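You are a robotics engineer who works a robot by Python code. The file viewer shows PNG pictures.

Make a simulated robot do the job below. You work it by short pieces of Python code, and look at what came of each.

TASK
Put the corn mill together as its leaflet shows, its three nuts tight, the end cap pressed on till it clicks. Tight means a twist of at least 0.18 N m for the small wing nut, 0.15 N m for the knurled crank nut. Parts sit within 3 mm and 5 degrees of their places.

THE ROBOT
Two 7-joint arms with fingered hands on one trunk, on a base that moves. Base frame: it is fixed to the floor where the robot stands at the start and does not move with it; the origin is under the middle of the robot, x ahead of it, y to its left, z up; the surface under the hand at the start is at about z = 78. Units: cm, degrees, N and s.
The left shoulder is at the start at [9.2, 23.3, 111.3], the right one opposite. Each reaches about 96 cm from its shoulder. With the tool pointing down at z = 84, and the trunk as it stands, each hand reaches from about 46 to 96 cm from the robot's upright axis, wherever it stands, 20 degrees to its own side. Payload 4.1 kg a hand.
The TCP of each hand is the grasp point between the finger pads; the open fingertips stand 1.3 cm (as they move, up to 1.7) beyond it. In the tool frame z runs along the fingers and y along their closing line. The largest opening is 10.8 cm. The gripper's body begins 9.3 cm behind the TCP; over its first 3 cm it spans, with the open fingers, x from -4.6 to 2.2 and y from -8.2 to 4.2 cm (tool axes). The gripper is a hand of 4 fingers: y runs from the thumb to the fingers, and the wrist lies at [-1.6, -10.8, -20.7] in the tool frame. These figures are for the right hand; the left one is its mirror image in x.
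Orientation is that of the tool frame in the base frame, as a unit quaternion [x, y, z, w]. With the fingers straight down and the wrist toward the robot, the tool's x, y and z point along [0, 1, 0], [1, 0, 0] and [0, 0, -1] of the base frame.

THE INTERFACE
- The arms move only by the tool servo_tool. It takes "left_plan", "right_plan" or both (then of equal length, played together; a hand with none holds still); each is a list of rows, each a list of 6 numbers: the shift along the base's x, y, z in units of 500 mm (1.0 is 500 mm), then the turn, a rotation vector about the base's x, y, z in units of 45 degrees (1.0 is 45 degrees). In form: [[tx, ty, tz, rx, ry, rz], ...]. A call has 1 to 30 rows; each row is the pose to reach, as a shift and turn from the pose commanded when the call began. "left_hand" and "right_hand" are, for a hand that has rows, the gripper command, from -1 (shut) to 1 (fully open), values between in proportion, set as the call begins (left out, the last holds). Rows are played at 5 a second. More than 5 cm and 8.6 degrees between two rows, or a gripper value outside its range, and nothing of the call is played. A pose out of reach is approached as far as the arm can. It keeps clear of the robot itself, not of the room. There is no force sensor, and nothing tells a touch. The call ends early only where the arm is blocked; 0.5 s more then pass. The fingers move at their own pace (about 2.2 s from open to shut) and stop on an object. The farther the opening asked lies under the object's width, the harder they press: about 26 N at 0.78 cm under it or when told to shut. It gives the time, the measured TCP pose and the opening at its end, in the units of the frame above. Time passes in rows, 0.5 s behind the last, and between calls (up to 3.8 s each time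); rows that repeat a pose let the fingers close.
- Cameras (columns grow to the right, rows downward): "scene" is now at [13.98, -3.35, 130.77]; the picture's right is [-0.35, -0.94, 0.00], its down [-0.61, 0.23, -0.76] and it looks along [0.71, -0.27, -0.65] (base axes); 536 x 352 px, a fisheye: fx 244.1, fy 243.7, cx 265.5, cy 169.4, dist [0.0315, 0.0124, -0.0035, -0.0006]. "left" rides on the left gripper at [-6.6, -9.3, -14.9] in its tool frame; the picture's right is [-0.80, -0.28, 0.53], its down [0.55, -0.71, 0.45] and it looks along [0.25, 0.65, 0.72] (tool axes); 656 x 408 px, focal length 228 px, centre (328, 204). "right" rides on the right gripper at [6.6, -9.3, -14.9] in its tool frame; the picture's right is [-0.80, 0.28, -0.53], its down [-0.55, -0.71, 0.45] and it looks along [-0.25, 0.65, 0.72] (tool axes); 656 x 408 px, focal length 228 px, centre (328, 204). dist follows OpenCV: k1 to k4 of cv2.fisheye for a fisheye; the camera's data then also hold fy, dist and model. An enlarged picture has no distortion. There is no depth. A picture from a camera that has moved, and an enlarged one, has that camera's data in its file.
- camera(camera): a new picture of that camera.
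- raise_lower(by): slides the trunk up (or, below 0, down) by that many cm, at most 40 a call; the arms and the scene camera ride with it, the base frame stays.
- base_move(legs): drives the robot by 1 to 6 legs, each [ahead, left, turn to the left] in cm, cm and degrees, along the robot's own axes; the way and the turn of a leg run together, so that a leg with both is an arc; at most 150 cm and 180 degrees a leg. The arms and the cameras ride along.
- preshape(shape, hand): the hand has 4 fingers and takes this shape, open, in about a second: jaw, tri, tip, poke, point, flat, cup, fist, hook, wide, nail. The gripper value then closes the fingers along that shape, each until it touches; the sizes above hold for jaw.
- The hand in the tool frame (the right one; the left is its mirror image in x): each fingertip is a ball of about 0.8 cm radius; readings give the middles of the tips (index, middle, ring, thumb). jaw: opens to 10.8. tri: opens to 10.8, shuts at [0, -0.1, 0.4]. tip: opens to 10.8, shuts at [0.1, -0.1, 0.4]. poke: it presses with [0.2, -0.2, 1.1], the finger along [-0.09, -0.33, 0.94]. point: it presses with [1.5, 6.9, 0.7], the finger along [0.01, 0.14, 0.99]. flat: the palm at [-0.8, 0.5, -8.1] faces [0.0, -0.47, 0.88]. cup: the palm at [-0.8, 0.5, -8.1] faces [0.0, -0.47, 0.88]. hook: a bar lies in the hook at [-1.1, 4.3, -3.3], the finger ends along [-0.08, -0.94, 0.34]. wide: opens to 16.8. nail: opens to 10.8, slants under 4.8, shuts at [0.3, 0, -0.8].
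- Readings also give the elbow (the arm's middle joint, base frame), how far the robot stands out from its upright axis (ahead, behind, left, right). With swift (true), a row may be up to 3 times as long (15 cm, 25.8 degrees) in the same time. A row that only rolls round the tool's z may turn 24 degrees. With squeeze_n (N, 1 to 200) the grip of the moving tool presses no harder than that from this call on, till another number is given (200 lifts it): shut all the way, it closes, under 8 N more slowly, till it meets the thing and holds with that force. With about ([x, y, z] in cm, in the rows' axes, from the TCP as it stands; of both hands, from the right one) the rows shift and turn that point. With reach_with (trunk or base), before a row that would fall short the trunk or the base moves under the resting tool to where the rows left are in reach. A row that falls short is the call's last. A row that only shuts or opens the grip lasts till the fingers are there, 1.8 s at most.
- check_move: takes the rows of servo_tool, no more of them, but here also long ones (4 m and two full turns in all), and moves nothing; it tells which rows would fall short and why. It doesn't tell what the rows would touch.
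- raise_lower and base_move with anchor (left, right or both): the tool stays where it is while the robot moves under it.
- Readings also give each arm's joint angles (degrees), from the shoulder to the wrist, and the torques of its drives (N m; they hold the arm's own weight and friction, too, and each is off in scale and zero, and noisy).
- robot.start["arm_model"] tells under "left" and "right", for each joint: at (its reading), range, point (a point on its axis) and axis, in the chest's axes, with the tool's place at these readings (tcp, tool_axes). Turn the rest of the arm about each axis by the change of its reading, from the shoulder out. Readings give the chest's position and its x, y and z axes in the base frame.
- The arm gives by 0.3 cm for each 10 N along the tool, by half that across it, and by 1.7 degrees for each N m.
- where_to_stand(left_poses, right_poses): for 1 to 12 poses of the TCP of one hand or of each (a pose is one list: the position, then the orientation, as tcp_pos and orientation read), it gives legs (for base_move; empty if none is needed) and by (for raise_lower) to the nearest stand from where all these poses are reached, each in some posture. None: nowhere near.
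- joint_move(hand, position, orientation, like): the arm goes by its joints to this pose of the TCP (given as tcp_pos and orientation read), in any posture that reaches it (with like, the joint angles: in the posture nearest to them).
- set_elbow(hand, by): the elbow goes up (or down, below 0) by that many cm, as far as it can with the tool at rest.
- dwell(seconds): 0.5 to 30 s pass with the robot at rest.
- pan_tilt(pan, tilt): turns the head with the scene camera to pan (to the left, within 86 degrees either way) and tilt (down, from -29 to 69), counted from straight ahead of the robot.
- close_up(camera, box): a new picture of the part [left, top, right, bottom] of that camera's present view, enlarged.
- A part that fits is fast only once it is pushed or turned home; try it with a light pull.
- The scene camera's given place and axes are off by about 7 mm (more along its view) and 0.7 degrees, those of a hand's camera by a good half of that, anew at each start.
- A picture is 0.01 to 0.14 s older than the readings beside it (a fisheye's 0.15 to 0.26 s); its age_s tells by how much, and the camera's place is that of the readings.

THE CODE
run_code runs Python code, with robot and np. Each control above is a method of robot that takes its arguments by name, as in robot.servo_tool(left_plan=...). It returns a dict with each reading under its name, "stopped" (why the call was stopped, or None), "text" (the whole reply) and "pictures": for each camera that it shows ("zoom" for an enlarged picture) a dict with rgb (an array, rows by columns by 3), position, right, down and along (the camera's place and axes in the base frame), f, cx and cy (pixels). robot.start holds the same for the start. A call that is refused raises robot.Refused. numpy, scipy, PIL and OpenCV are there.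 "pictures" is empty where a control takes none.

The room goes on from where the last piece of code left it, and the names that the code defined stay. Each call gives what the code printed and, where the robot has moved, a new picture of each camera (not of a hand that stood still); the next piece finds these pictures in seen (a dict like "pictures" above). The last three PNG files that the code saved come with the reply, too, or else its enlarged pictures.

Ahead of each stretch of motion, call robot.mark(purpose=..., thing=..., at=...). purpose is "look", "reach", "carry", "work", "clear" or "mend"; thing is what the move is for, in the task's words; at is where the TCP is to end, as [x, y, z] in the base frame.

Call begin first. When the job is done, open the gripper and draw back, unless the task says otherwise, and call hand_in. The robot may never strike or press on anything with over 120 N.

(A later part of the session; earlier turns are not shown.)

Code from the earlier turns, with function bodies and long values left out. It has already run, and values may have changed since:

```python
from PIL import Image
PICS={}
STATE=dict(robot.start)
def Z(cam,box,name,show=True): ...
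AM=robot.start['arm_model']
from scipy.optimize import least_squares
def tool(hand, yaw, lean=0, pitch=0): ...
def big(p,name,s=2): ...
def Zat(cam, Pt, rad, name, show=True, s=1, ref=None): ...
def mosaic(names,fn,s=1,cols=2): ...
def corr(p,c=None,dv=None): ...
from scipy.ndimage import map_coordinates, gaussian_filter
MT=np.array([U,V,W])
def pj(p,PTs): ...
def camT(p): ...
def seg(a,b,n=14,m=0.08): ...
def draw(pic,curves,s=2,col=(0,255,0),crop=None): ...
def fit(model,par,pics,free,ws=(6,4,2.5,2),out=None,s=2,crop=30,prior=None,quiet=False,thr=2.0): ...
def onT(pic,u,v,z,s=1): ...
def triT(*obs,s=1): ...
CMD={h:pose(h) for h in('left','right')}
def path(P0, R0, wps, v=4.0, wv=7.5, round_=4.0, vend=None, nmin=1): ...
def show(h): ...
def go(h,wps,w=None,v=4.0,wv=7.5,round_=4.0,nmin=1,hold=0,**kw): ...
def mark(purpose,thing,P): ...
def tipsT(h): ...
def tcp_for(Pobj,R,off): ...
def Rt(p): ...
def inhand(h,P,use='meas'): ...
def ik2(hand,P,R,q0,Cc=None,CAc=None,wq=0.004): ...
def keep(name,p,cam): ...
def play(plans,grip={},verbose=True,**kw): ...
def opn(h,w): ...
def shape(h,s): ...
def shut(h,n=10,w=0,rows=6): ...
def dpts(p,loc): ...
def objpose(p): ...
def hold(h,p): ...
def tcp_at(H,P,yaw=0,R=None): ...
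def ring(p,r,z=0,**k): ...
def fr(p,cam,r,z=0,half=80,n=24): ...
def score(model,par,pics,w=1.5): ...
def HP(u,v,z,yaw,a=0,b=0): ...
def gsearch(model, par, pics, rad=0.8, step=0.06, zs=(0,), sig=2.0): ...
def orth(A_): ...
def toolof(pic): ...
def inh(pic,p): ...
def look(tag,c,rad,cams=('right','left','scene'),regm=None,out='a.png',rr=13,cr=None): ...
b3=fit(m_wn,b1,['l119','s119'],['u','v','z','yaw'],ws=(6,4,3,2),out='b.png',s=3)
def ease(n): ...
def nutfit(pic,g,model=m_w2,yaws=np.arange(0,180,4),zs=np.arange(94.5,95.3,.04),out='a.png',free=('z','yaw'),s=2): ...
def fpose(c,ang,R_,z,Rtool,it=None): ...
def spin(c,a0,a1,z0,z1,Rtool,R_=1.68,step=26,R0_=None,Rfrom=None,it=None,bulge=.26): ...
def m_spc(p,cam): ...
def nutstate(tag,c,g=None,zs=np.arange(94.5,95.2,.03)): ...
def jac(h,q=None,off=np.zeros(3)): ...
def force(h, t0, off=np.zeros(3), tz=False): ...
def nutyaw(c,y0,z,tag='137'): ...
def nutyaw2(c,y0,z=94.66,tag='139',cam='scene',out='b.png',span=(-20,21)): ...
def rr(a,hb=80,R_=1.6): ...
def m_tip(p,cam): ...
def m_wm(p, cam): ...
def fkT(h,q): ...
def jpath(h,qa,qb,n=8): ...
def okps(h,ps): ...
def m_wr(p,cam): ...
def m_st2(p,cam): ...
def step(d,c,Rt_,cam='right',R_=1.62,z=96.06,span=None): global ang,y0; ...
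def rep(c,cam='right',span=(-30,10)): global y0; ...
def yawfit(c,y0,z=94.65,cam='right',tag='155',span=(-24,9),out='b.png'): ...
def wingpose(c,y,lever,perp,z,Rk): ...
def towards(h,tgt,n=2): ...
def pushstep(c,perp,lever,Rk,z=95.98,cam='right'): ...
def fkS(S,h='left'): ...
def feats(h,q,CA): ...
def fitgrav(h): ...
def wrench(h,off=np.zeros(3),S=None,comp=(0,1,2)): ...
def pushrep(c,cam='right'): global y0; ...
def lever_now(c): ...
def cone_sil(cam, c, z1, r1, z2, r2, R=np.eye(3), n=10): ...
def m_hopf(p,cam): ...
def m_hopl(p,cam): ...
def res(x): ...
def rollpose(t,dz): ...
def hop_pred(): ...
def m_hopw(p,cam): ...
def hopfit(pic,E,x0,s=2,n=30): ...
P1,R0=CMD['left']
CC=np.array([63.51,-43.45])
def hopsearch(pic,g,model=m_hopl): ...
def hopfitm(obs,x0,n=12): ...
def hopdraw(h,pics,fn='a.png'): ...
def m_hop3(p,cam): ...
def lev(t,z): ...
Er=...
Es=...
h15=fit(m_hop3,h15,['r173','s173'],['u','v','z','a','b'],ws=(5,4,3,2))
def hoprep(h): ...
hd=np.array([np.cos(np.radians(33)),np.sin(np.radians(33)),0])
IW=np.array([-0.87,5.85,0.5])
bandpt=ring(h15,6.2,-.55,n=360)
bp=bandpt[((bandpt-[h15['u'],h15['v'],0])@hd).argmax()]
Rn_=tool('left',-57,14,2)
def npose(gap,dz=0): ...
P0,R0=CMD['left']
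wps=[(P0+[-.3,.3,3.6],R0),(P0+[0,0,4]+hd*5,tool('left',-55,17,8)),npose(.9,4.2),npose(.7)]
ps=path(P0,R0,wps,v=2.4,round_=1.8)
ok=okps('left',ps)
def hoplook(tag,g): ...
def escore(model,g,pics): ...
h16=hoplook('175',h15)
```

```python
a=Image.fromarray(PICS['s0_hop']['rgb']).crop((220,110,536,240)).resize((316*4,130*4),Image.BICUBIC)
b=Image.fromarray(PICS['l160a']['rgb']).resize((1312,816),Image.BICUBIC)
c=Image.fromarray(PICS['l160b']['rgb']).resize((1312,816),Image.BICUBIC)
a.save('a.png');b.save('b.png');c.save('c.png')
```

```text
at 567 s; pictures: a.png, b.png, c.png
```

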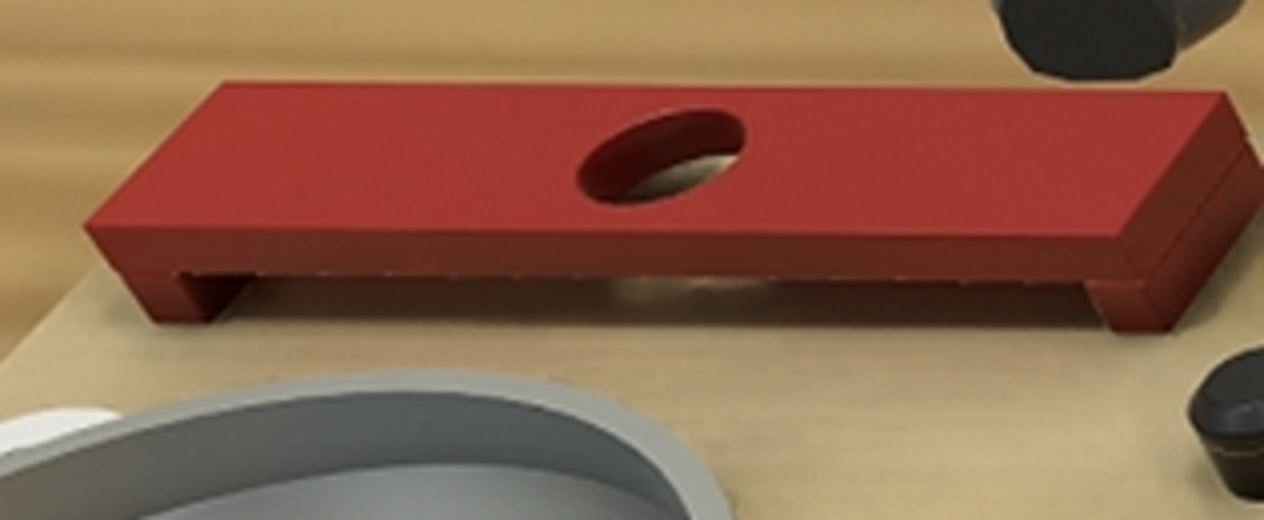

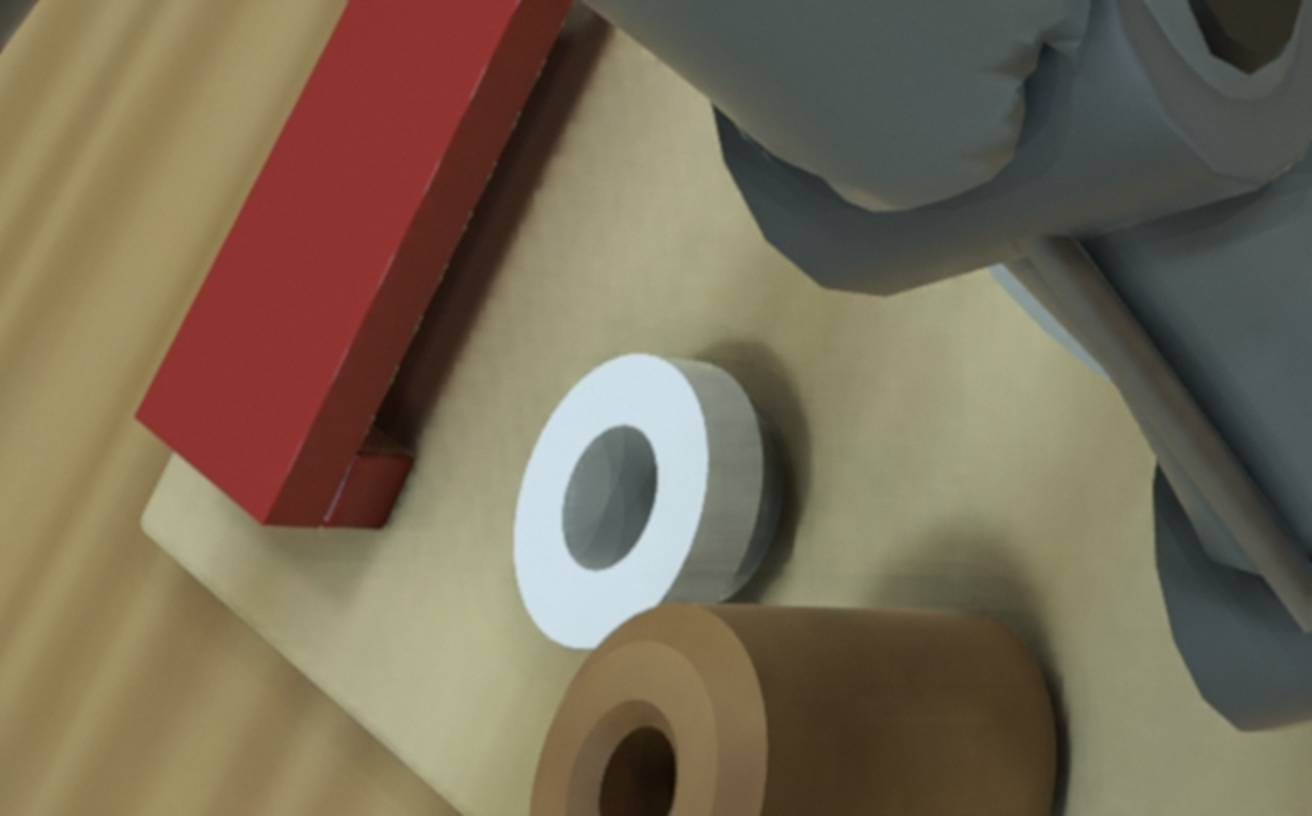

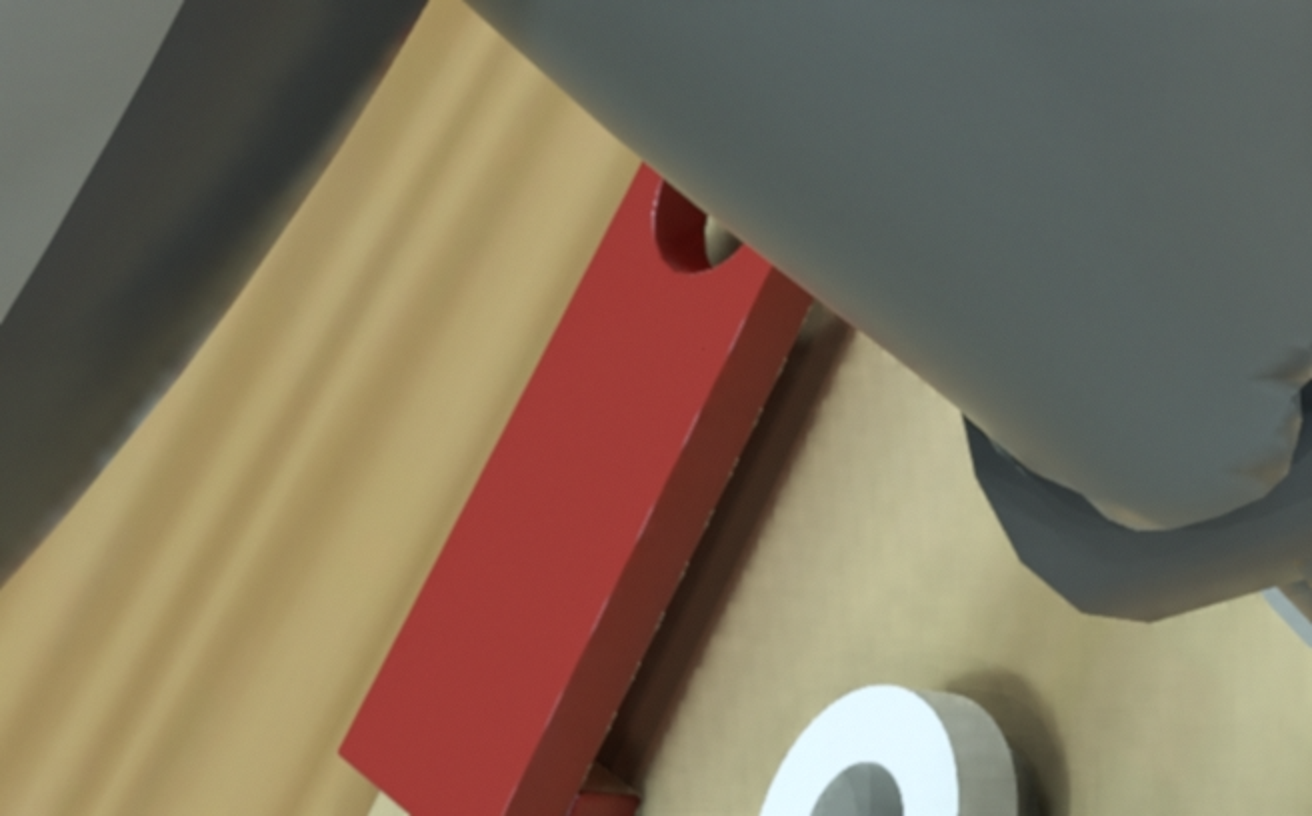

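```python
def bp_(p,sx,sy,lv,inner=False): return dpts(p,[[sx*(p['L']-(p['lt'] if inner else 0)),sy*p['W'],(0,-p['t'],-p['Hh'])[lv]]])[0]
o1=[((1,-1,0),(224,82)),((1,1,0),(84,227)),((-1,1,0),(1117,237)),((-1,-1,0),(1226,92)),((1,1,1),(119,274)),((-1,1,1),(1144,284)),((1,1,2),(155,323)),((1,1,2,1),(210,323)),((-1,1,2),(1172,331)),((-1,1,2,1),(1117,331)),((1,1,1,1),(176,274)),((-1,1,1,1),(1086,283)),((0,0,0),(662,157))]
o2=[((1,-1,0),(135,416)),((1,1,0),(266,524)),((1,1,1),(324,526)),((1,1,2),(383,528)),((1,1,2,1),(413,458)),((1,1,1,1),(357,453))]
def res(x):
    p=dict(u=x[0],v=x[1],yaw=x[2],L=x[3],W=x[4],t=x[5],Hh=x[6],lt=x[7],z=78.58+x[6]);q=dict(p,u=x[0]+x[8],v=x[1]+x[9])
    return np.r_[(pj(corr('s0_hop'),np.array([bp_(p,*k) for k,_ in o1]))-(np.array([c for _,c in o1])/4+(220,110))).ravel(),(pj(corr('l160a'),np.array([bp_(q,*k) for k,_ in o2]))-np.array([c for _,c in o2])/2).ravel()]
so=least_squares(res,[72,57,88,7,1.5,1,2,.8,0,0]);print(so.x,abs(so.fun).mean());x=so.x
br=dict(u=x[0]+x[8]/2,v=x[1]+x[9]/2,yaw=x[2],L=x[3],W=x[4],t=x[5],Hh=x[6],lt=x[7],z=78.58+x[6],rh=1.0)
def m_br(p,cam):
    q0=p.get('ref',p);c=Rt(q0).T@(cam-np.array([q0['u'],q0['v'],q0['z']]));sy=np.sign(c[1]);cs=[];B=lambda *k: bp_(p,*k)
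    for s in (1,-1):
        if s in p.get('ends',(1,-1)):
            cs+=[seg(B(s,1,0),B(s,-1,0),8)]
            for y in(1,-1): cs.append(seg(B(s,y,0),B(s,y,0)*(1-p.get('f',.55))+B(0,y,0)*p.get('f',.55),12))
            cs+=[seg(B(s,sy,2),B(s,sy,2,1),4,.2),seg(B(s,sy,0),B(s,sy,2),6,.15),seg(B(s,sy,1,1),B(s,sy,1)*(1-p.get('f',.55))+B(0,sy,1)*p.get('f',.55),10)]
    if p.get('hole',1): cs.append(ring(p,p['rh'],0,n=24))
    return cs
b_=fit(m_br,dict(br,u=x[0],v=x[1]),['s0_hop'],['u','v','yaw','rh'],ws=(4,3,2),out='a.png',s=3);br['rh']=b_['rh']
def m_wb(p,cam): return [ring(p,p['R'],0,n=40),ring(p,p['r'],0,n=30),fr(p,cam,p['R'],-p['hf'],60,16),fr(p,cam,p['rs'],-p['Hh'],35,8)]
c_=onT('l160a',610/2,498/2,78.58+1.9);print(c_)
wb=fit(m_wb,dict(u=c_[0],v=c_[1],z=80.48,R=1.35,r=.67,hf=.8,Hh=1.9,rs=.95),['l160a'],['u','v','R','r','hf','rs'],ws=(8,6,4,3,2),out='b.png',s=3)
```

```text
[71.51 58.88 91.33  7.19  1.58  0.88  1.79  0.81  0.35 -0.05] 0.29620867742571244
{'u': 71.5, 'v': 58.92, 'yaw': 91.17, 'rh': 1.03} med px 0.16
[64.95 63.57 80.48]
{'u': 64.96, 'v': 63.56, 'R': 1.41, 'r': 0.69, 'hf': 0.9, 'rs': 1.21} med px 0.21
at 567 s; pictures: a.png, b.png
```

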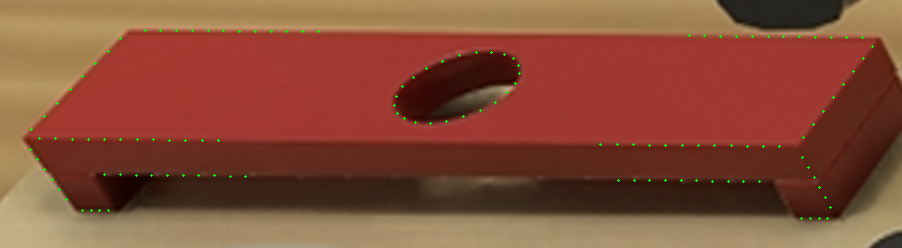

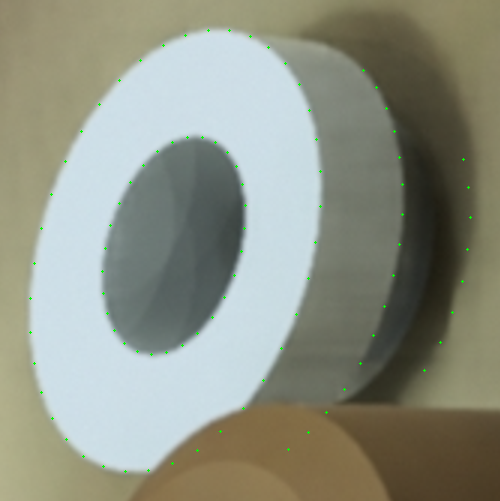

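```python
GT=np.array([0.1,0,0.33]);RB=tool('left',br['yaw']-90,0,1.5)
PB=tcp_for([71.7,58.88,78.58+1.32],RB,GT);P0,R0=CMD['left']
wps=[(P0+[1.2,3,1.5],R0),(np.array([71,-8,100.]),tool('left',-35,5)),(np.array([71,30,95.]),tool('left',-8)),(PB+[0,-1,7],RB),(PB+[0,0,2.6],RB)]
ps=path(P0,R0,wps,v=4.3,round_=4);ok=okps('left',ps);print(len(ps),ok)
if ok[0]:
    mark('reach','bridge',PB);shape('left','tri');play({'left':ps},{'left':4.8})
    Zat('left',(71.7,57,80.3),6.5,'l176',False);keep('L176',robot.camera(camera='left')['pictures']['left'],'left')
    g=dict(br,u=71.7,v=58.88,ends=(-1,),f=.7);g['ref']=dict(g)
    g=gsearch(m_br,g,['l176'],rad=.6,step=.05);b2=fit(m_br,g,['l176'],['u','v','yaw'],ws=(6,4,3,2),out='a.png',s=2,crop=200);print(inh('l176',b2))
```

```text
25 (True, 'every row is in reach')
left t 567.4 T [ 68.14 -33.48  99.83] err [ 0.19  0.14 -0.1 ] [-0.14  0.13 -0.03] w 10.39 tips [[-0.87, 5.8, 0.47], [0.97, 6.11, 0.42], [2.74, -0.82, -5.61], [0.7, -6.02, 0.18]] q [101.4, 42.3, -85.7, 102.7, 86.3, -41.6, 51.0]
left t 573.7 T [71.68 58.91 82.74] err [-0.02  0.13 -0.09] [0.32 0.16 0.13] w 4.74 tips [[-0.9, 3.25, 0.39], [0.96, 3.11, 0.39], [2.68, -0.79, -5.96], [0.32, -3.23, 0.28]] q [78.0, 110.7, -114.4, 86.4, 120.0, -19.5, -8.8]
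{'u': 71.51, 'v': 58.93, 'yaw': 91.03} med px 0.24
[-0.04 -0.24  2.31]
at 574 s; pictures: scene, left, a.png
```

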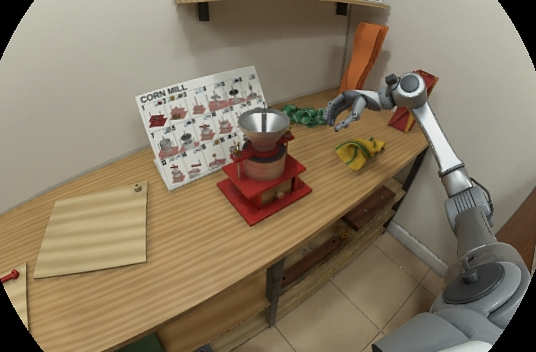

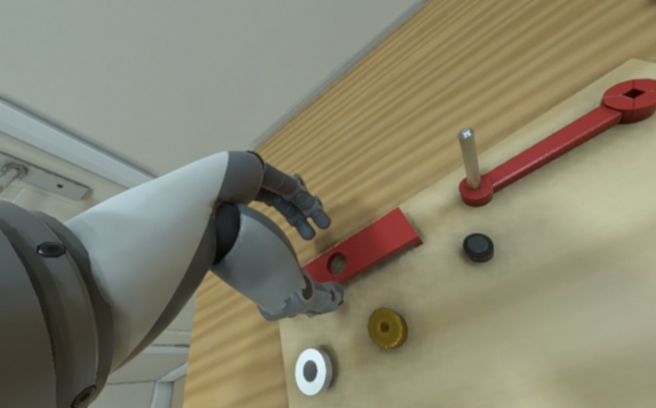

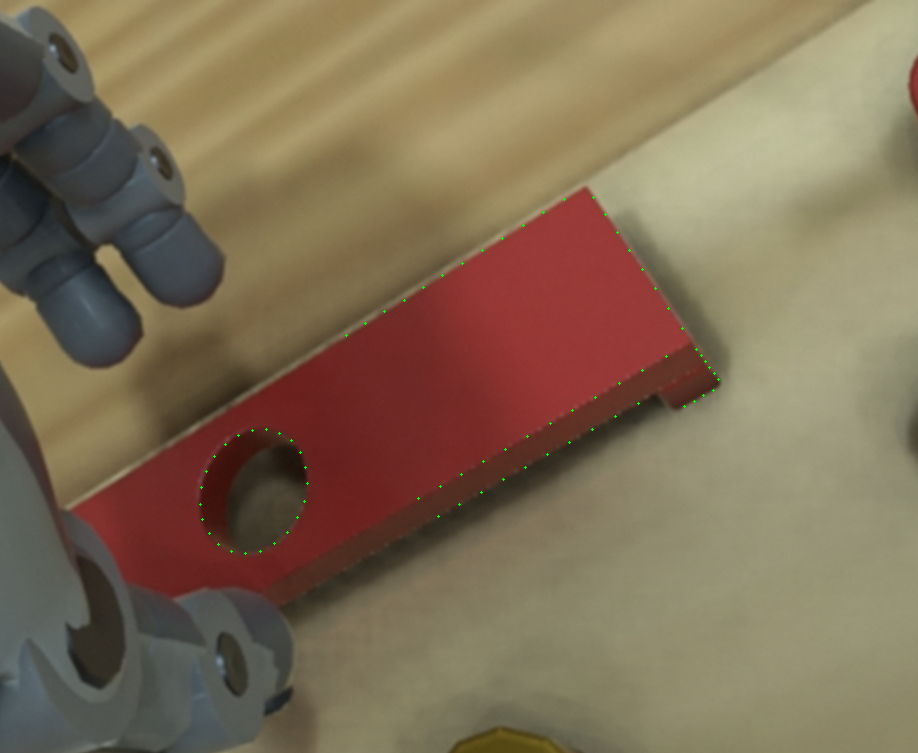

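```python
Zat('left',(70,39.5,81),7.5,'l176c',False);Zat('left',(66.3,46,79.6),2.2,'l176k',False);Zat('left',(65.3,54.5,79.6),2.4,'l176n',False);Zat('left',(65,63.5,79.8),2.4,'l176w',False)
Zat('left',(69.6,33.7,79.8),2.2,'l176h',False);Zat('left',(70,44.5,82),4,'l176p',False)
mosaic(['l176c','l176k','l176n','l176w','l176h','l176p'],'b.png',cols=3)
P0,R0=CMD['left'];P1=P0+MT@(R0@np.array([-0.09,-0.19,2.44]))
go('left',[(P1+[0,0,1.2],R0),(P1,R0)],v=.8,round_=.5)
shut('left',16,rows=6)
mark('carry','bridge',[63.5,-43.5,102.1])
go('left',[(P1+[0,0,1.6],R0)],v=.7,hold=1)
Zat('left',(71.5,56.5,81.9),6.5,'l177',False)
g=dict(b2,z=b2['z']+1.55,a=0,b=0,hole=0);g=gsearch(m_br,g,['l177'],rad=.4,step=.05,zs=(-.2,0,.2));b3=fit(m_br,g,['l177'],['u','v','z','yaw','a','b'],ws=(6,4,3,2),out='a.png',s=2,crop=250,prior=dict(z=(81.92,.1)));print(inh('l177',b3))
```

```text
Traceback (most recent call last):
  File "code315", line 3, in <module>
    Zat('left',(69.6,33.7,79.8),2.2,'l176h',False);Zat('left',(70,44.5,82),4,'l176p',False)
    ~~~^^^^^^^^^^^^^^^^^^^^^^^^^^^^^^^^^^^^^^^^^^^
  File "code11", line 9, in Zat
    q=Z(cam,box,name,False)
  File "code4", line 9, in Z
    r=robot.close_up(camera=cam,box=[int(round(x)) for x in box]); p=keep(name,r['pictures']['zoom'],cam)
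Refused: 702 is not a number from 0 to 656
at 574 s; pictures: 1990_zoom.png, 1992_zoom.png, 1994_zoom.png
```

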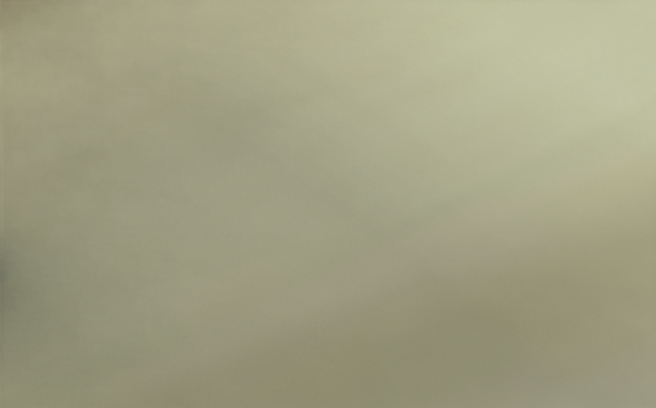

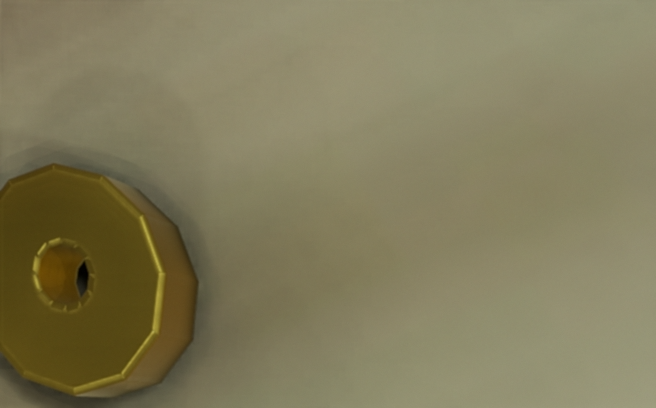

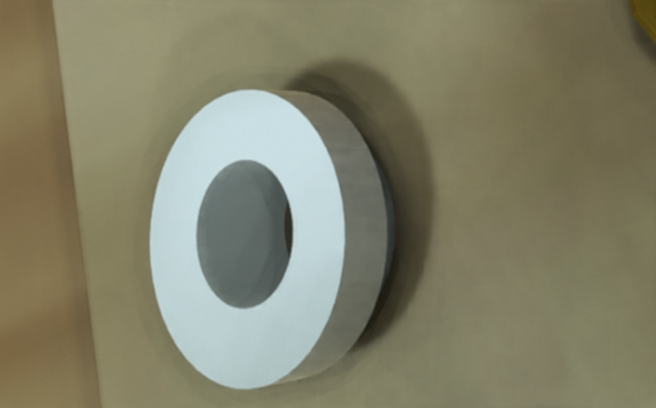

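```python
Z('left',[440,50,656,215],'l176c',False);Z('left',[450,225,506,270],'l176k',False);Z('left',[355,300,420,355],'l176n',False);Z('left',[580,60,656,135],'l176h',False);Z('left',[430,120,530,215],'l176p',False)
mosaic(['l176c','l176k','l176n','l176w','l176h','l176p'],'b.png',cols=3)
P0,R0=CMD['left'];P1=P0+MT@(R0@np.array([-0.09,-0.19,2.44]))
go('left',[(P1+[0,0,1.2],R0),(P1,R0)],v=.8,round_=.5)
shut('left',16,rows=6)
mark('carry','bridge',[63.5,-43.5,102.1])
go('left',[(P1+[0,0,1.6],R0)],v=.7,hold=1)
Zat('left',(71.5,56.5,81.9),6.5,'l177',False)
g=dict(b2,z=b2['z']+1.55,a=0,b=0,hole=0);g=gsearch(m_br,g,['l177'],rad=.4,step=.05,zs=(-.2,0,.2));b3=fit(m_br,g,['l177'],['u','v','z','yaw','a','b'],ws=(6,4,3,2),out='a.png',s=2,crop=250,prior=dict(z=(81.92,.1)));print(inh('l177',b3))
```

```text
left t 575.0 T [71.62 58.75 80.4 ] err [0.05 0.06 0.01] [0.32 0.16 0.13] w 4.74 tips [[-0.9, 3.25, 0.39], [0.96, 3.11, 0.39], [2.68, -0.79, -5.96], [0.32, -3.23, 0.28]] q [75.5, 108.6, -115.5, 85.6, 124.2, -16.0, -11.9]
left t 577.3 T [71.62 58.72 80.42] err [0.05 0.03 0.03] [0.32 0.17 0.06] w 2.48 tips [[-0.91, 1.91, 0.56], [0.99, 1.93, 0.43], [2.71, -0.64, -6.95], [0.1, -2.42, 0.37]] q [75.5, 108.6, -115.5, 85.6, 124.2, -16.0, -12.0]
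left t 579.0 T [71.67 58.74 81.93] err [ 0.1   0.06 -0.06] [0.32 0.17 0.06] w 2.47 tips [[-0.91, 1.91, 0.56], [0.99, 1.93, 0.43], [2.68, -0.39, -7.09], [0.1, -2.42, 0.37]] q [76.5, 110.2, -114.3, 86.7, 120.4, -18.0, -8.9]
{'u': 71.49, 'v': 58.93, 'z': 81.92, 'yaw': 91.38, 'a': 0.89, 'b': -0.37} med px 0.13
[ 0.12 -0.17 -0.03]
at 579 s; pictures: scene, left, b.png, a.png
```

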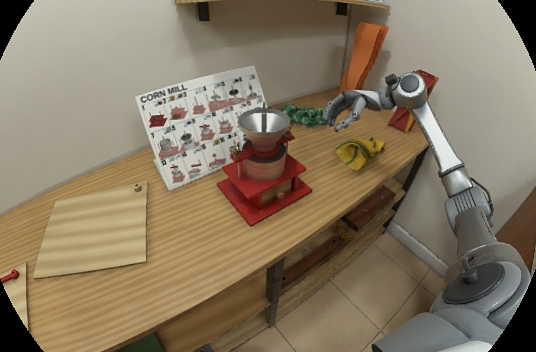

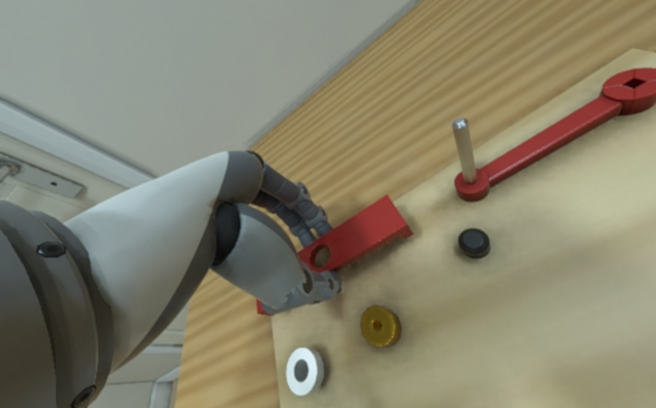

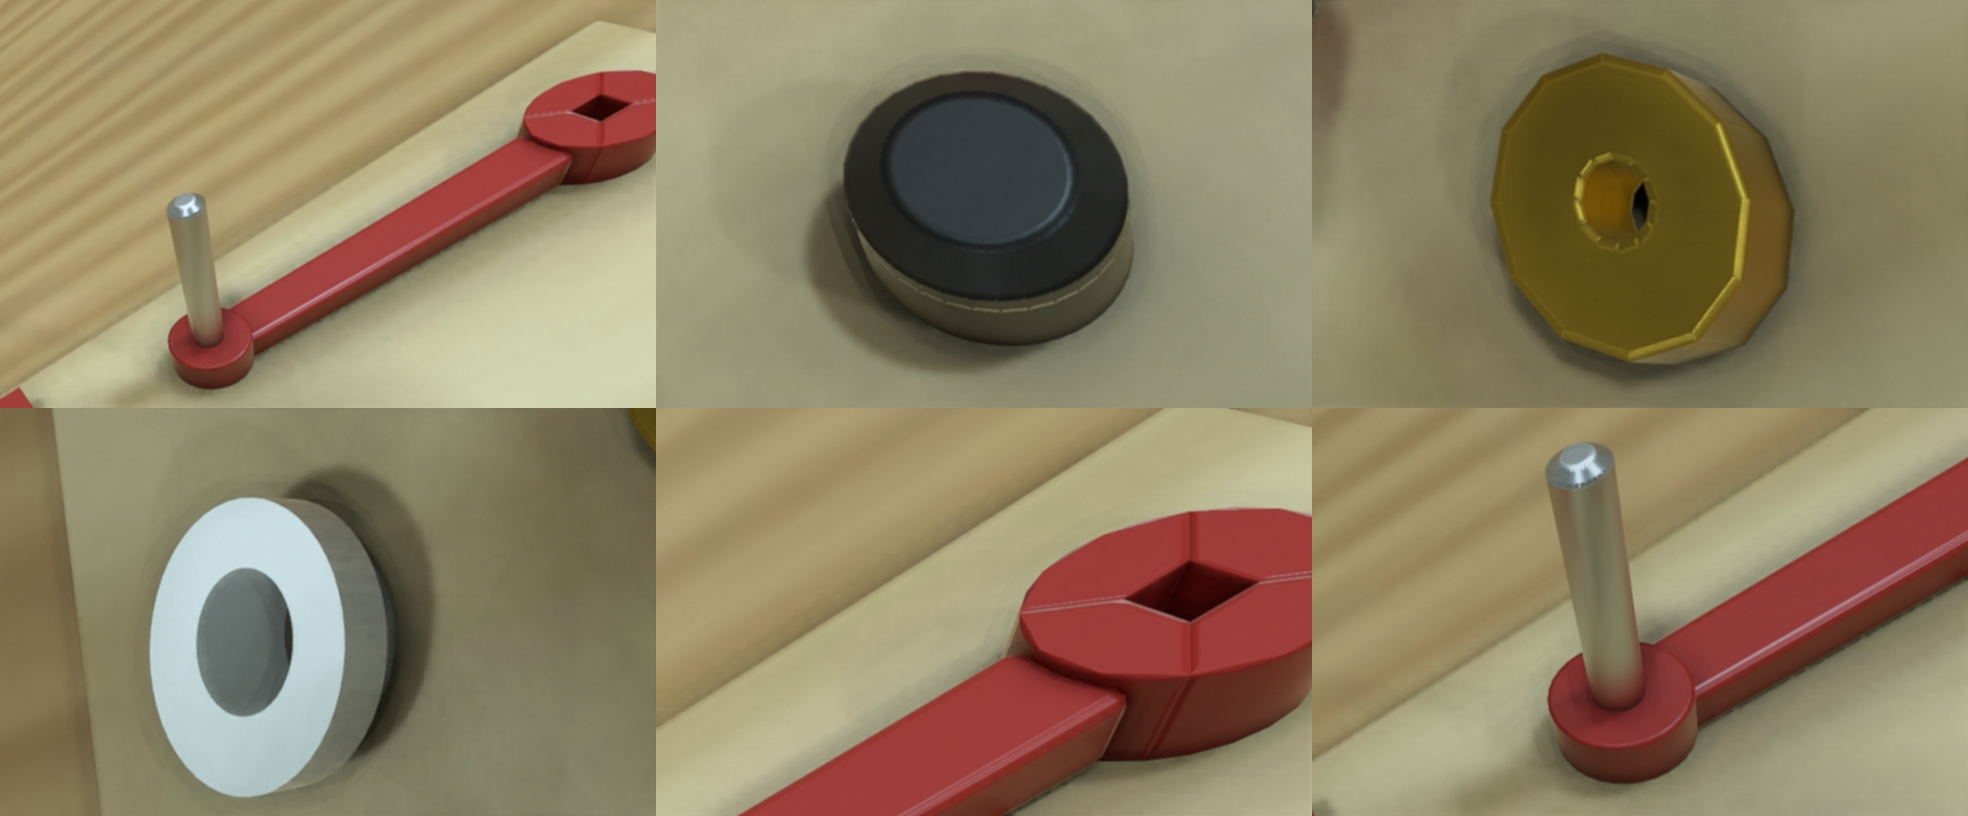

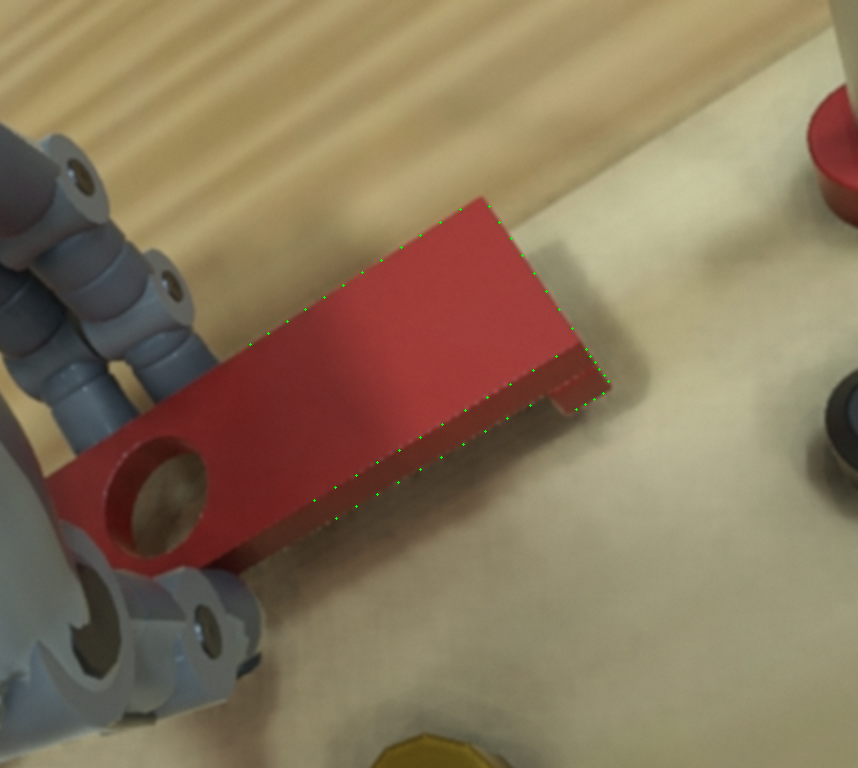

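```python
import inspect
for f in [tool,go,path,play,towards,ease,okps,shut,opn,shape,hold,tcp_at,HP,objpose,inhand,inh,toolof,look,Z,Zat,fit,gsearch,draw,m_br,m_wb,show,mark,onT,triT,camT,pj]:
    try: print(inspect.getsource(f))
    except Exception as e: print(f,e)
print(b3, br, wb)
show()
```

```text
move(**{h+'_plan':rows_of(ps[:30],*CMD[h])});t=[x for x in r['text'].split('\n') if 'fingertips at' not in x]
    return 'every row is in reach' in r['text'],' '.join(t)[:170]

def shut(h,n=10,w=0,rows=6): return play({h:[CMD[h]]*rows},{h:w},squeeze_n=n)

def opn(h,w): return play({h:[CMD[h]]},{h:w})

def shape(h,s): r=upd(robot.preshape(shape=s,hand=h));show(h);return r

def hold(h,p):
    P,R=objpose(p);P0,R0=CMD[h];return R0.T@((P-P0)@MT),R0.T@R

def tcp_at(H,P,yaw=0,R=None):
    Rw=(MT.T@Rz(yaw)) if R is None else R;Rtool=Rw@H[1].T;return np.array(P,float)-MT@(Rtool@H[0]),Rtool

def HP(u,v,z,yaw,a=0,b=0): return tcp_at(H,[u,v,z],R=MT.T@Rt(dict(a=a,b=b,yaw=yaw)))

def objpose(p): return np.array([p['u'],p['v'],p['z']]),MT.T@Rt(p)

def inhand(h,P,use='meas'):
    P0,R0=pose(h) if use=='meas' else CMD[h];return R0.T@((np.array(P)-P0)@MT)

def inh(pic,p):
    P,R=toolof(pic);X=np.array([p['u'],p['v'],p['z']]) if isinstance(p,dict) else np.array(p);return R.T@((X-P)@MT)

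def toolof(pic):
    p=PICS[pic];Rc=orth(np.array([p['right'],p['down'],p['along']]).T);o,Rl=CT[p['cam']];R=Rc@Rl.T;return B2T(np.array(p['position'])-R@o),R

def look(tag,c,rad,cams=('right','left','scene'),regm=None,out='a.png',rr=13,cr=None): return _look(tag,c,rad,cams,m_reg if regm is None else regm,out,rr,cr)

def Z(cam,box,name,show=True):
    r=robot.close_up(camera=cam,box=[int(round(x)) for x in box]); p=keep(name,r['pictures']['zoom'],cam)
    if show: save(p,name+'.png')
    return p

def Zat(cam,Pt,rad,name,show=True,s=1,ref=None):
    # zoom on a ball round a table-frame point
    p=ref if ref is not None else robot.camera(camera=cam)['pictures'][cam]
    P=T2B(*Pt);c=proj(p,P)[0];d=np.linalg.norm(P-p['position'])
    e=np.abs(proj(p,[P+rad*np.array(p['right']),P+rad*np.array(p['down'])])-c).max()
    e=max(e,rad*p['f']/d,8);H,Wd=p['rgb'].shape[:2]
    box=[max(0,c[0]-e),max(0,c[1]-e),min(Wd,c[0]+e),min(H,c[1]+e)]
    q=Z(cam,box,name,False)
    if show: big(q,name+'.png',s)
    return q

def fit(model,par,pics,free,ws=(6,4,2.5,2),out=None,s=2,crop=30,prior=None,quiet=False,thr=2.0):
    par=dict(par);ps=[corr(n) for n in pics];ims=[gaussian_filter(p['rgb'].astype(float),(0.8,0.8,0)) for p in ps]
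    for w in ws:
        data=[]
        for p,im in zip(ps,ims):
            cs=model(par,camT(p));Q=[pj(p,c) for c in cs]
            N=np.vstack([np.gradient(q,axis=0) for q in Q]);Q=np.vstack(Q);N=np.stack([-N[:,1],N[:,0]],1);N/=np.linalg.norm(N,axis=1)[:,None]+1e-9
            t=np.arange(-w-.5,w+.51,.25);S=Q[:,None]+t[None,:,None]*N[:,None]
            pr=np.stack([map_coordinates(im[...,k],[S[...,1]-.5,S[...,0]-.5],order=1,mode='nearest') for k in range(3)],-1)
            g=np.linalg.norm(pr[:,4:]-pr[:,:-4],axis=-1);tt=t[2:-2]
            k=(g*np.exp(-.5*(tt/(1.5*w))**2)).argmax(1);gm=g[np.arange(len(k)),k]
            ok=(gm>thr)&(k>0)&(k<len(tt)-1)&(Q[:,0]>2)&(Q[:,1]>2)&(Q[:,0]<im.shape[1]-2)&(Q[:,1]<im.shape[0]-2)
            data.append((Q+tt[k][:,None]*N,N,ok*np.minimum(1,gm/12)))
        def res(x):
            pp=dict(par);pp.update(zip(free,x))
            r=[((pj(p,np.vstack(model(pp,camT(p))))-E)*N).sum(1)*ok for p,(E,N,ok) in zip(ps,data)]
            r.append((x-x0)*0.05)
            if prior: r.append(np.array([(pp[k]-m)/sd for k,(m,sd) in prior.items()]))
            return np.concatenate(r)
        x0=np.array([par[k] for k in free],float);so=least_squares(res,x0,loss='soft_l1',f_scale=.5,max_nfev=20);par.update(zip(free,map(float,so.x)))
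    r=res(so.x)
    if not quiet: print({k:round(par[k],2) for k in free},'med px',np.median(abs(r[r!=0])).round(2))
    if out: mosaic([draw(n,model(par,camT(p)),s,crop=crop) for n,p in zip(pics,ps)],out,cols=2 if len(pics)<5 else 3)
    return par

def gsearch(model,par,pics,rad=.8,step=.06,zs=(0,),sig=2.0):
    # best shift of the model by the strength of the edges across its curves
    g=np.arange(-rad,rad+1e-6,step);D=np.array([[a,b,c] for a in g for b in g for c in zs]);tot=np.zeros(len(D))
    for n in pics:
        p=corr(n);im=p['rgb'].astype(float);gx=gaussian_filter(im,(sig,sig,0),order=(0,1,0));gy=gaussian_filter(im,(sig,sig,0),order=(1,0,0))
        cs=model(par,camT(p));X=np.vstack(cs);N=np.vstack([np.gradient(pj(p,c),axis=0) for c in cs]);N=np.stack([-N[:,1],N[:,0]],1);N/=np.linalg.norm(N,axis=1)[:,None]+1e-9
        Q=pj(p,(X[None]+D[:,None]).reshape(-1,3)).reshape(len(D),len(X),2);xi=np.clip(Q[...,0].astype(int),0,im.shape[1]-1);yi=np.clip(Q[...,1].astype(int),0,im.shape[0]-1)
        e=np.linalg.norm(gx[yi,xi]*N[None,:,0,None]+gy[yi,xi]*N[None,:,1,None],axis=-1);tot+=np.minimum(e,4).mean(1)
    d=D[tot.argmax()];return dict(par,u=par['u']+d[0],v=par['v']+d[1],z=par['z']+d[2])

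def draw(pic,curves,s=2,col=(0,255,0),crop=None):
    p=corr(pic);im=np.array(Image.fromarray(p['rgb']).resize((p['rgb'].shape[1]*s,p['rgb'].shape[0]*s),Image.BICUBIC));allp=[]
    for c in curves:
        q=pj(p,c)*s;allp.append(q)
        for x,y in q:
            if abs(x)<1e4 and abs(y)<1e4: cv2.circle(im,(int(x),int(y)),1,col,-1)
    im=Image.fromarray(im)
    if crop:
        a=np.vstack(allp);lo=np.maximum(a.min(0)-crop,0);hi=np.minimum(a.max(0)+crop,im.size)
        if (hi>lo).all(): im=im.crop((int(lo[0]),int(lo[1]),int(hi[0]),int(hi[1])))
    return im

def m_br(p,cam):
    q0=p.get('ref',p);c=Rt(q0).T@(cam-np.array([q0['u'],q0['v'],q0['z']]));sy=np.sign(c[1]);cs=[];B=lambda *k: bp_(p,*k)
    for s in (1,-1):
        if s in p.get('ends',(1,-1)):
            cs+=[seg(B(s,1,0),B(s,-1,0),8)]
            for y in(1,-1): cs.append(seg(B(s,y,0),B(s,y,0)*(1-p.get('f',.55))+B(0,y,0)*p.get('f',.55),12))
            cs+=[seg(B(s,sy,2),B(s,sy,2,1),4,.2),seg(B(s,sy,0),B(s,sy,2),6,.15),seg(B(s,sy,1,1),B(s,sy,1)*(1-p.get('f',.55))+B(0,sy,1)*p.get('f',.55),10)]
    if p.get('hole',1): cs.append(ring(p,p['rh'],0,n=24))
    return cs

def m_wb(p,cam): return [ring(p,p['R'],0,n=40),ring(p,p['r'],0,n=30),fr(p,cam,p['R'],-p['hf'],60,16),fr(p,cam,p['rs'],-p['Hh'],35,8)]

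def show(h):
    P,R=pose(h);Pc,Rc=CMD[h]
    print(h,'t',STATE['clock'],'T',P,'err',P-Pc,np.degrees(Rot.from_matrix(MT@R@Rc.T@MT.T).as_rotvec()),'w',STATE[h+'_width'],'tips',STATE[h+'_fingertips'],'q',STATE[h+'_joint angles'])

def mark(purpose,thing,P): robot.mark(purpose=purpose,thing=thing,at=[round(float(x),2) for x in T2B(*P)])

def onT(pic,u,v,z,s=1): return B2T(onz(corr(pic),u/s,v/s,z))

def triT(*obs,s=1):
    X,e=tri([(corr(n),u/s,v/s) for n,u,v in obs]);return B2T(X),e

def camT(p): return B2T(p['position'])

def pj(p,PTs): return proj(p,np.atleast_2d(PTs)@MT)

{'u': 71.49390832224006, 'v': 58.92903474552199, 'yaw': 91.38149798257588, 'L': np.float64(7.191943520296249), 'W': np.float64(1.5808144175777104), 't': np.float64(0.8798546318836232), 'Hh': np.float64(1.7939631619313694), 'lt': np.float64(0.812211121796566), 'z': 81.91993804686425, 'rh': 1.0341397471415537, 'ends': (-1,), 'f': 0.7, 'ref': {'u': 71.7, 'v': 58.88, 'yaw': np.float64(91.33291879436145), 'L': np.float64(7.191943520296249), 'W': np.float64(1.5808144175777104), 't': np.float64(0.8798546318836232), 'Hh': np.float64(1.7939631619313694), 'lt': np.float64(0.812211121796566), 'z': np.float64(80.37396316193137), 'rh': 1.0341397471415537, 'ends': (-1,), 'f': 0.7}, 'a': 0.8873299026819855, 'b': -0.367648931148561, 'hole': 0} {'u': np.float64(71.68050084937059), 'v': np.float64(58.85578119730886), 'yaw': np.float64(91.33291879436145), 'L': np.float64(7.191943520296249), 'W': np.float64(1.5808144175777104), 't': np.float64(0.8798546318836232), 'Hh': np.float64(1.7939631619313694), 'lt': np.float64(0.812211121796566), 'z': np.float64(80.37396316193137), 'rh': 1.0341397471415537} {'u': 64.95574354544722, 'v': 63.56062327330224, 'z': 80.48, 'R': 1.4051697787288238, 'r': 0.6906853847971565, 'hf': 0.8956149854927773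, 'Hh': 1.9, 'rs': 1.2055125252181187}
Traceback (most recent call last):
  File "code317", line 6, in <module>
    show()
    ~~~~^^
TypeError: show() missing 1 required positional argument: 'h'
at 579 s; pictures: none, as the robot has not moved
```

```python
show('left');show('right')
```

```text
left t 579.0 T [71.67 58.74 81.93] err [ 0.1   0.06 -0.06] [0.32 0.17 0.06] w 2.47 tips [[-0.91, 1.91, 0.56], [0.99, 1.93, 0.43], [2.68, -0.39, -7.09], [0.1, -2.42, 0.37]] q [76.5, 110.2, -114.3, 86.7, 120.4, -18.0, -8.9]
right t 579.0 T [ 58.36 -62.78  97.02] err [-0.03  0.17  0.08] [-0.02 -0.05  0.17] w 3.18 tips [[0.84, 2.28, 0.41], [-1.05, 2.33, 0.42], [-2.65, 2.29, -0.02], [-0.07, -2.33, 0.28]] q [26.8, 59.8, 6.4, 77.9, -82.1, 77.1, -168.7]
at 579 s; pictures: none, as the robot has not moved
```

```python
ims=[]
for c in ('left','right','scene'):
    p=keep('now_'+c,robot.camera(camera=c)['pictures'][c],c); ims.append(Image.fromarray(p['rgb']))
mosaic(ims,'a.png',cols=2)
big(PICS['l176'],'b.png',1)
```

```text
at 579 s; pictures: a.png, b.png
```

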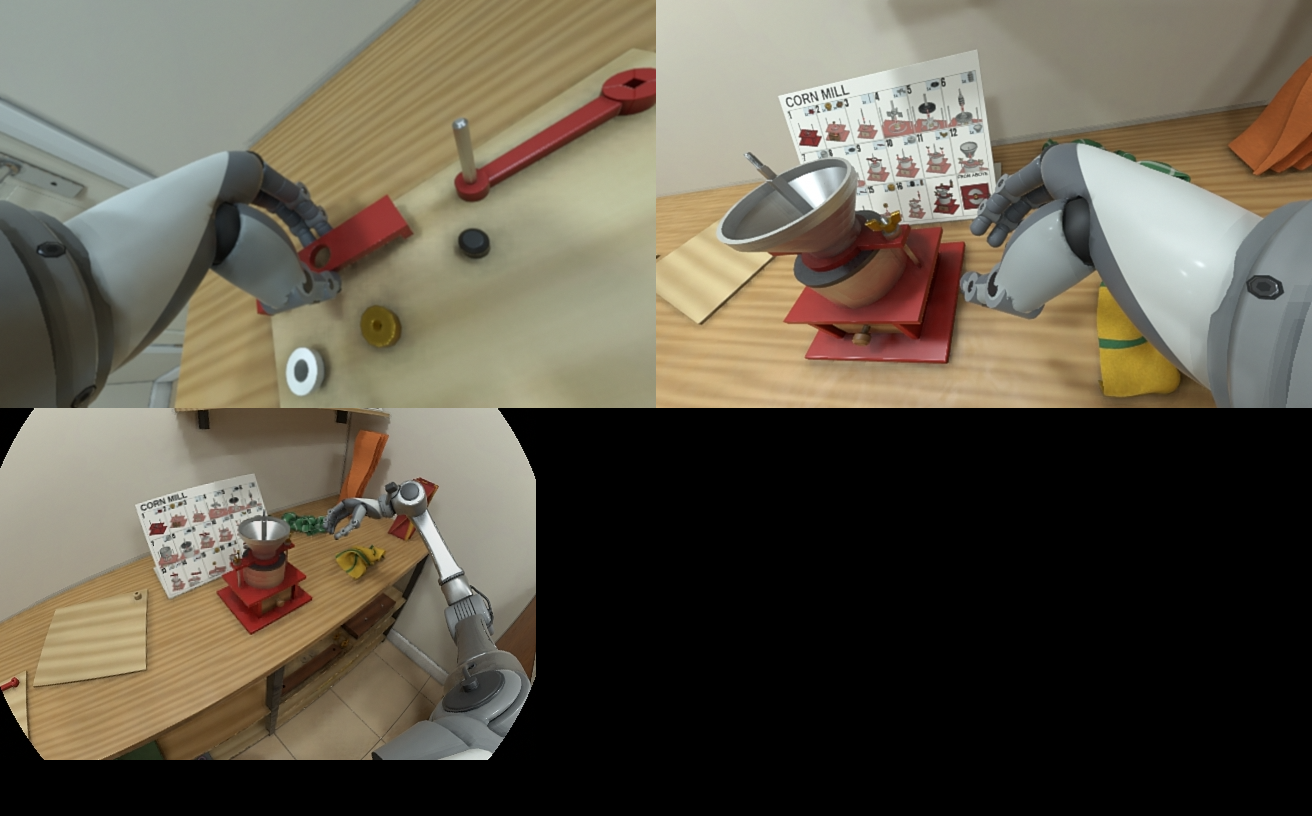

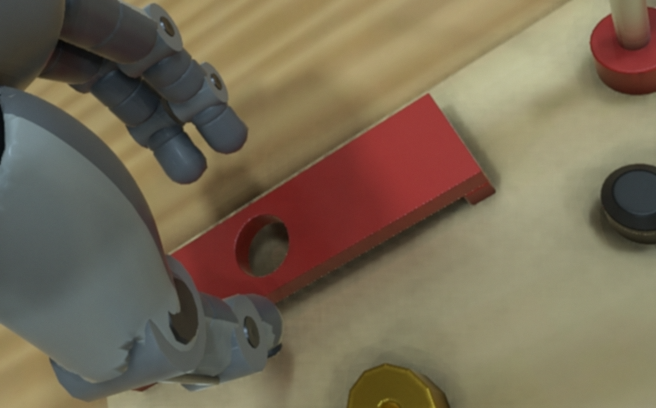

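```python
for nm,c,r in [('l177h',(70,39.5,79.5),3.2),('l177p',(70,50,82),5),('l177k',(66.5,51,79.3),2),('l177n',(65.5,57,79.3),2.5),('l177w',(64.96,63.56,79.8),2.5)]:
    try: Zat('left',c,r,nm,False)
    except Exception as e: print(nm,e)
Pt,Rtl=toolof('l177');Pn,Rn=objpose(b3);H=(Rtl.T@((Pn-Pt)@MT),Rtl.T@Rn)
print(H[0]); print('toolof',Pt,'cmd',CMD['left'][0])
tg=HP(63.5,-43.5,110.3,90.97);print(tg[0])
def yawof(R): 
    y=MT@R[:,1];return np.degrees(np.arctan2(y[1],y[0]))
print(yawof(tg[1]))
for wps in ([([71.6,58.7,91],None),([70,10,104],tool('left',-15)),([66,-25,112],tool('left',-8)),(tg[0]+[0,4,1],tg[1]),tg],
            [([71.6,58.7,91],None),([70,10,104],None),(tg[0]+[0,6,1],tg[1]),tg]):
    ps=path(*CMD['left'],wps,4.6,7.5,5)
    print(len(ps),okps('left',ps[::2]+[ps[-1]]))
    q=STATE['left_joint angles']
    for P,R in ps[::4]+[ps[-1]]:
        q,e=ik2('left',P,R,q);print(P.round(1),q.round(0),round(e,2))
```

```text
[ 0.12 -0.17 -0.03]
toolof [71.67 58.82 81.89] cmd [71.57 58.69 81.99]
[ 63.68 -43.61 110.27]
0.8450575528058563
27 (True, 'every row is in reach')
[71.6 58.7 83.8] [  78.  112. -113.   88.  117.  -21.   -6.] 0.0
[71.3 49.  93.6] [ 81. 120. -99. 107.  92. -35.  19.] 0.01
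[70.7 31.4 98.3] [ 86. 117. -91. 127.  77. -48.  44.] 0.0
[ 70.1  13.9 103. ] [ 95. 101. -85. 135.  75. -63.  63.] 0.0
[ 68.4  -3.7 107.1] [106.  76. -83. 133.  77. -78.  86.] 0.0
[ 66.4 -21.3 111.1] [115.  49. -82. 116.  83. -86.  98.] 0.0
[ 63.8 -39.2 111.2] [122.  20. -84.  86.  85. -91. 105.] 0.0
[ 63.7 -43.6 110.3] [122.  12. -84.  75.  85. -90. 103.] 0.0
27 (True, 'every row is in reach')
[71.6 58.7 83.8] [  78.  112. -113.   88.  117.  -21.   -6.] 0.0
[71.3 49.  93.6] [  81.  121. -100.  108.   87.  -35.   26.] 0.01
[70.7 31.5 98.2] [ 86. 117. -92. 129.  69. -52.  59.] 0.01
[ 70.1  14.1 102.9] [ 96.  99. -86. 138.  69. -73.  82.] 0.0
[ 68.2  -3.6 106.1] [107.  72. -84. 134.  75. -86. 102.] 0.0
[ 65.8 -21.4 108.8] [114.  46. -83. 117.  81. -92. 110.] 0.0
[ 63.7 -39.1 111. ] [120.  19. -82.  86.  83. -93. 106.] 0.0
[ 63.7 -43.6 110.3] [121.  12. -83.  75.  83. -92. 103.] 0.0
at 579 s; pictures: scene, 2015_zoom.png, 2017_zoom.png, 2019_zoom.png
```

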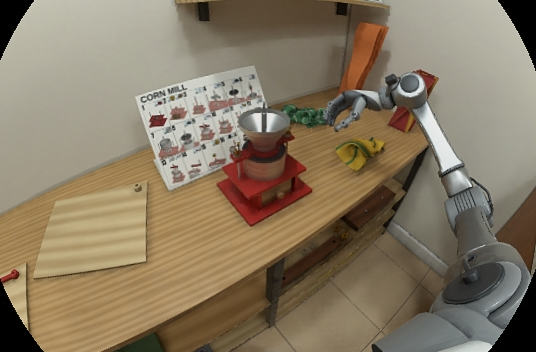

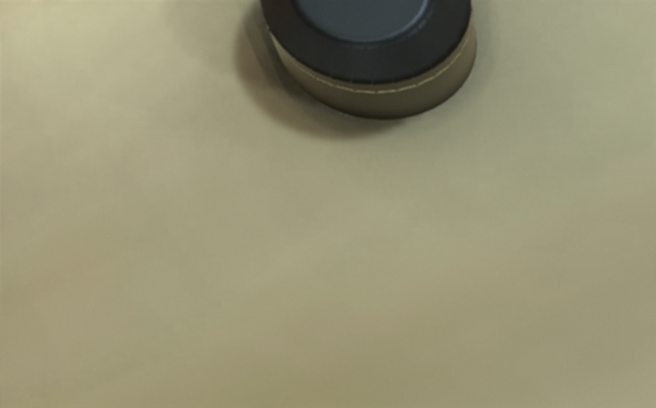

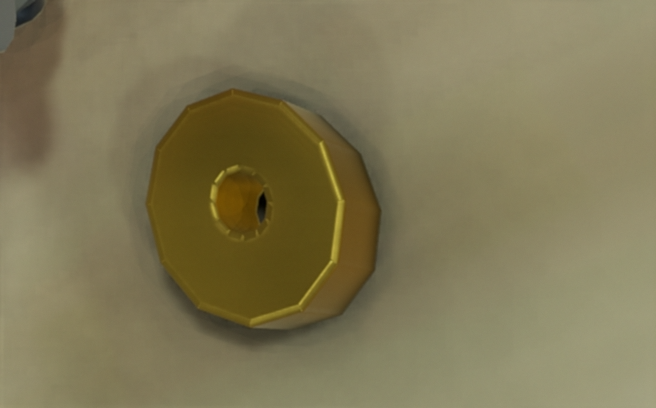

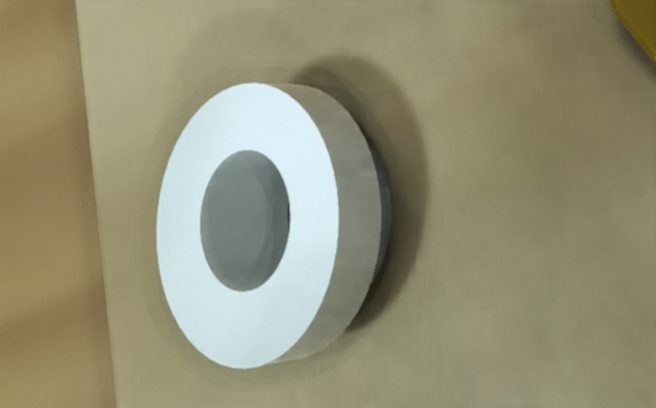

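```python
print(AM['left']['range'])
tg=HP(63.5,-43.5,109.4,90.97)
wps=[([71.6,58.7,92],None),([70,10,105],tool('left',-15)),([66,-25,112],tool('left',-8)),(tg[0]+[0,3,1.5],tg[1]),tg]
ps=path(*CMD['left'],wps,4.4,7.5,5);ok=okps('left',ps);print(len(ps),ok)
if ok[0] and len(ps)<=30:
    mark('carry','bridge',HP(63.5,-43.5,102.2,90.97)[0])
    play({'left':ps})
```

```text
[[-66.0, 170.0], [-23.0, 147.0], [-147.0, 147.0], [2.0, 144.0], [-164.0, 164.0], [-115.0, 115.0], [-172.0, 172.0]]
29 (True, 'every row is in reach')
left t 586.1 T [ 63.78 -43.67 109.34] err [ 0.11 -0.06 -0.03] [ 0.02 -0.1   0.3 ] w 2.45 tips [[-0.99, 1.91, 0.49], [0.99, 1.93, 0.43], [2.68, -0.39, -7.09], [0.1, -2.42, 0.37]] q [119.9, 12.9, -82.1, 77.8, 82.0, -92.3, 104.6]
at 586 s; pictures: scene, left
```

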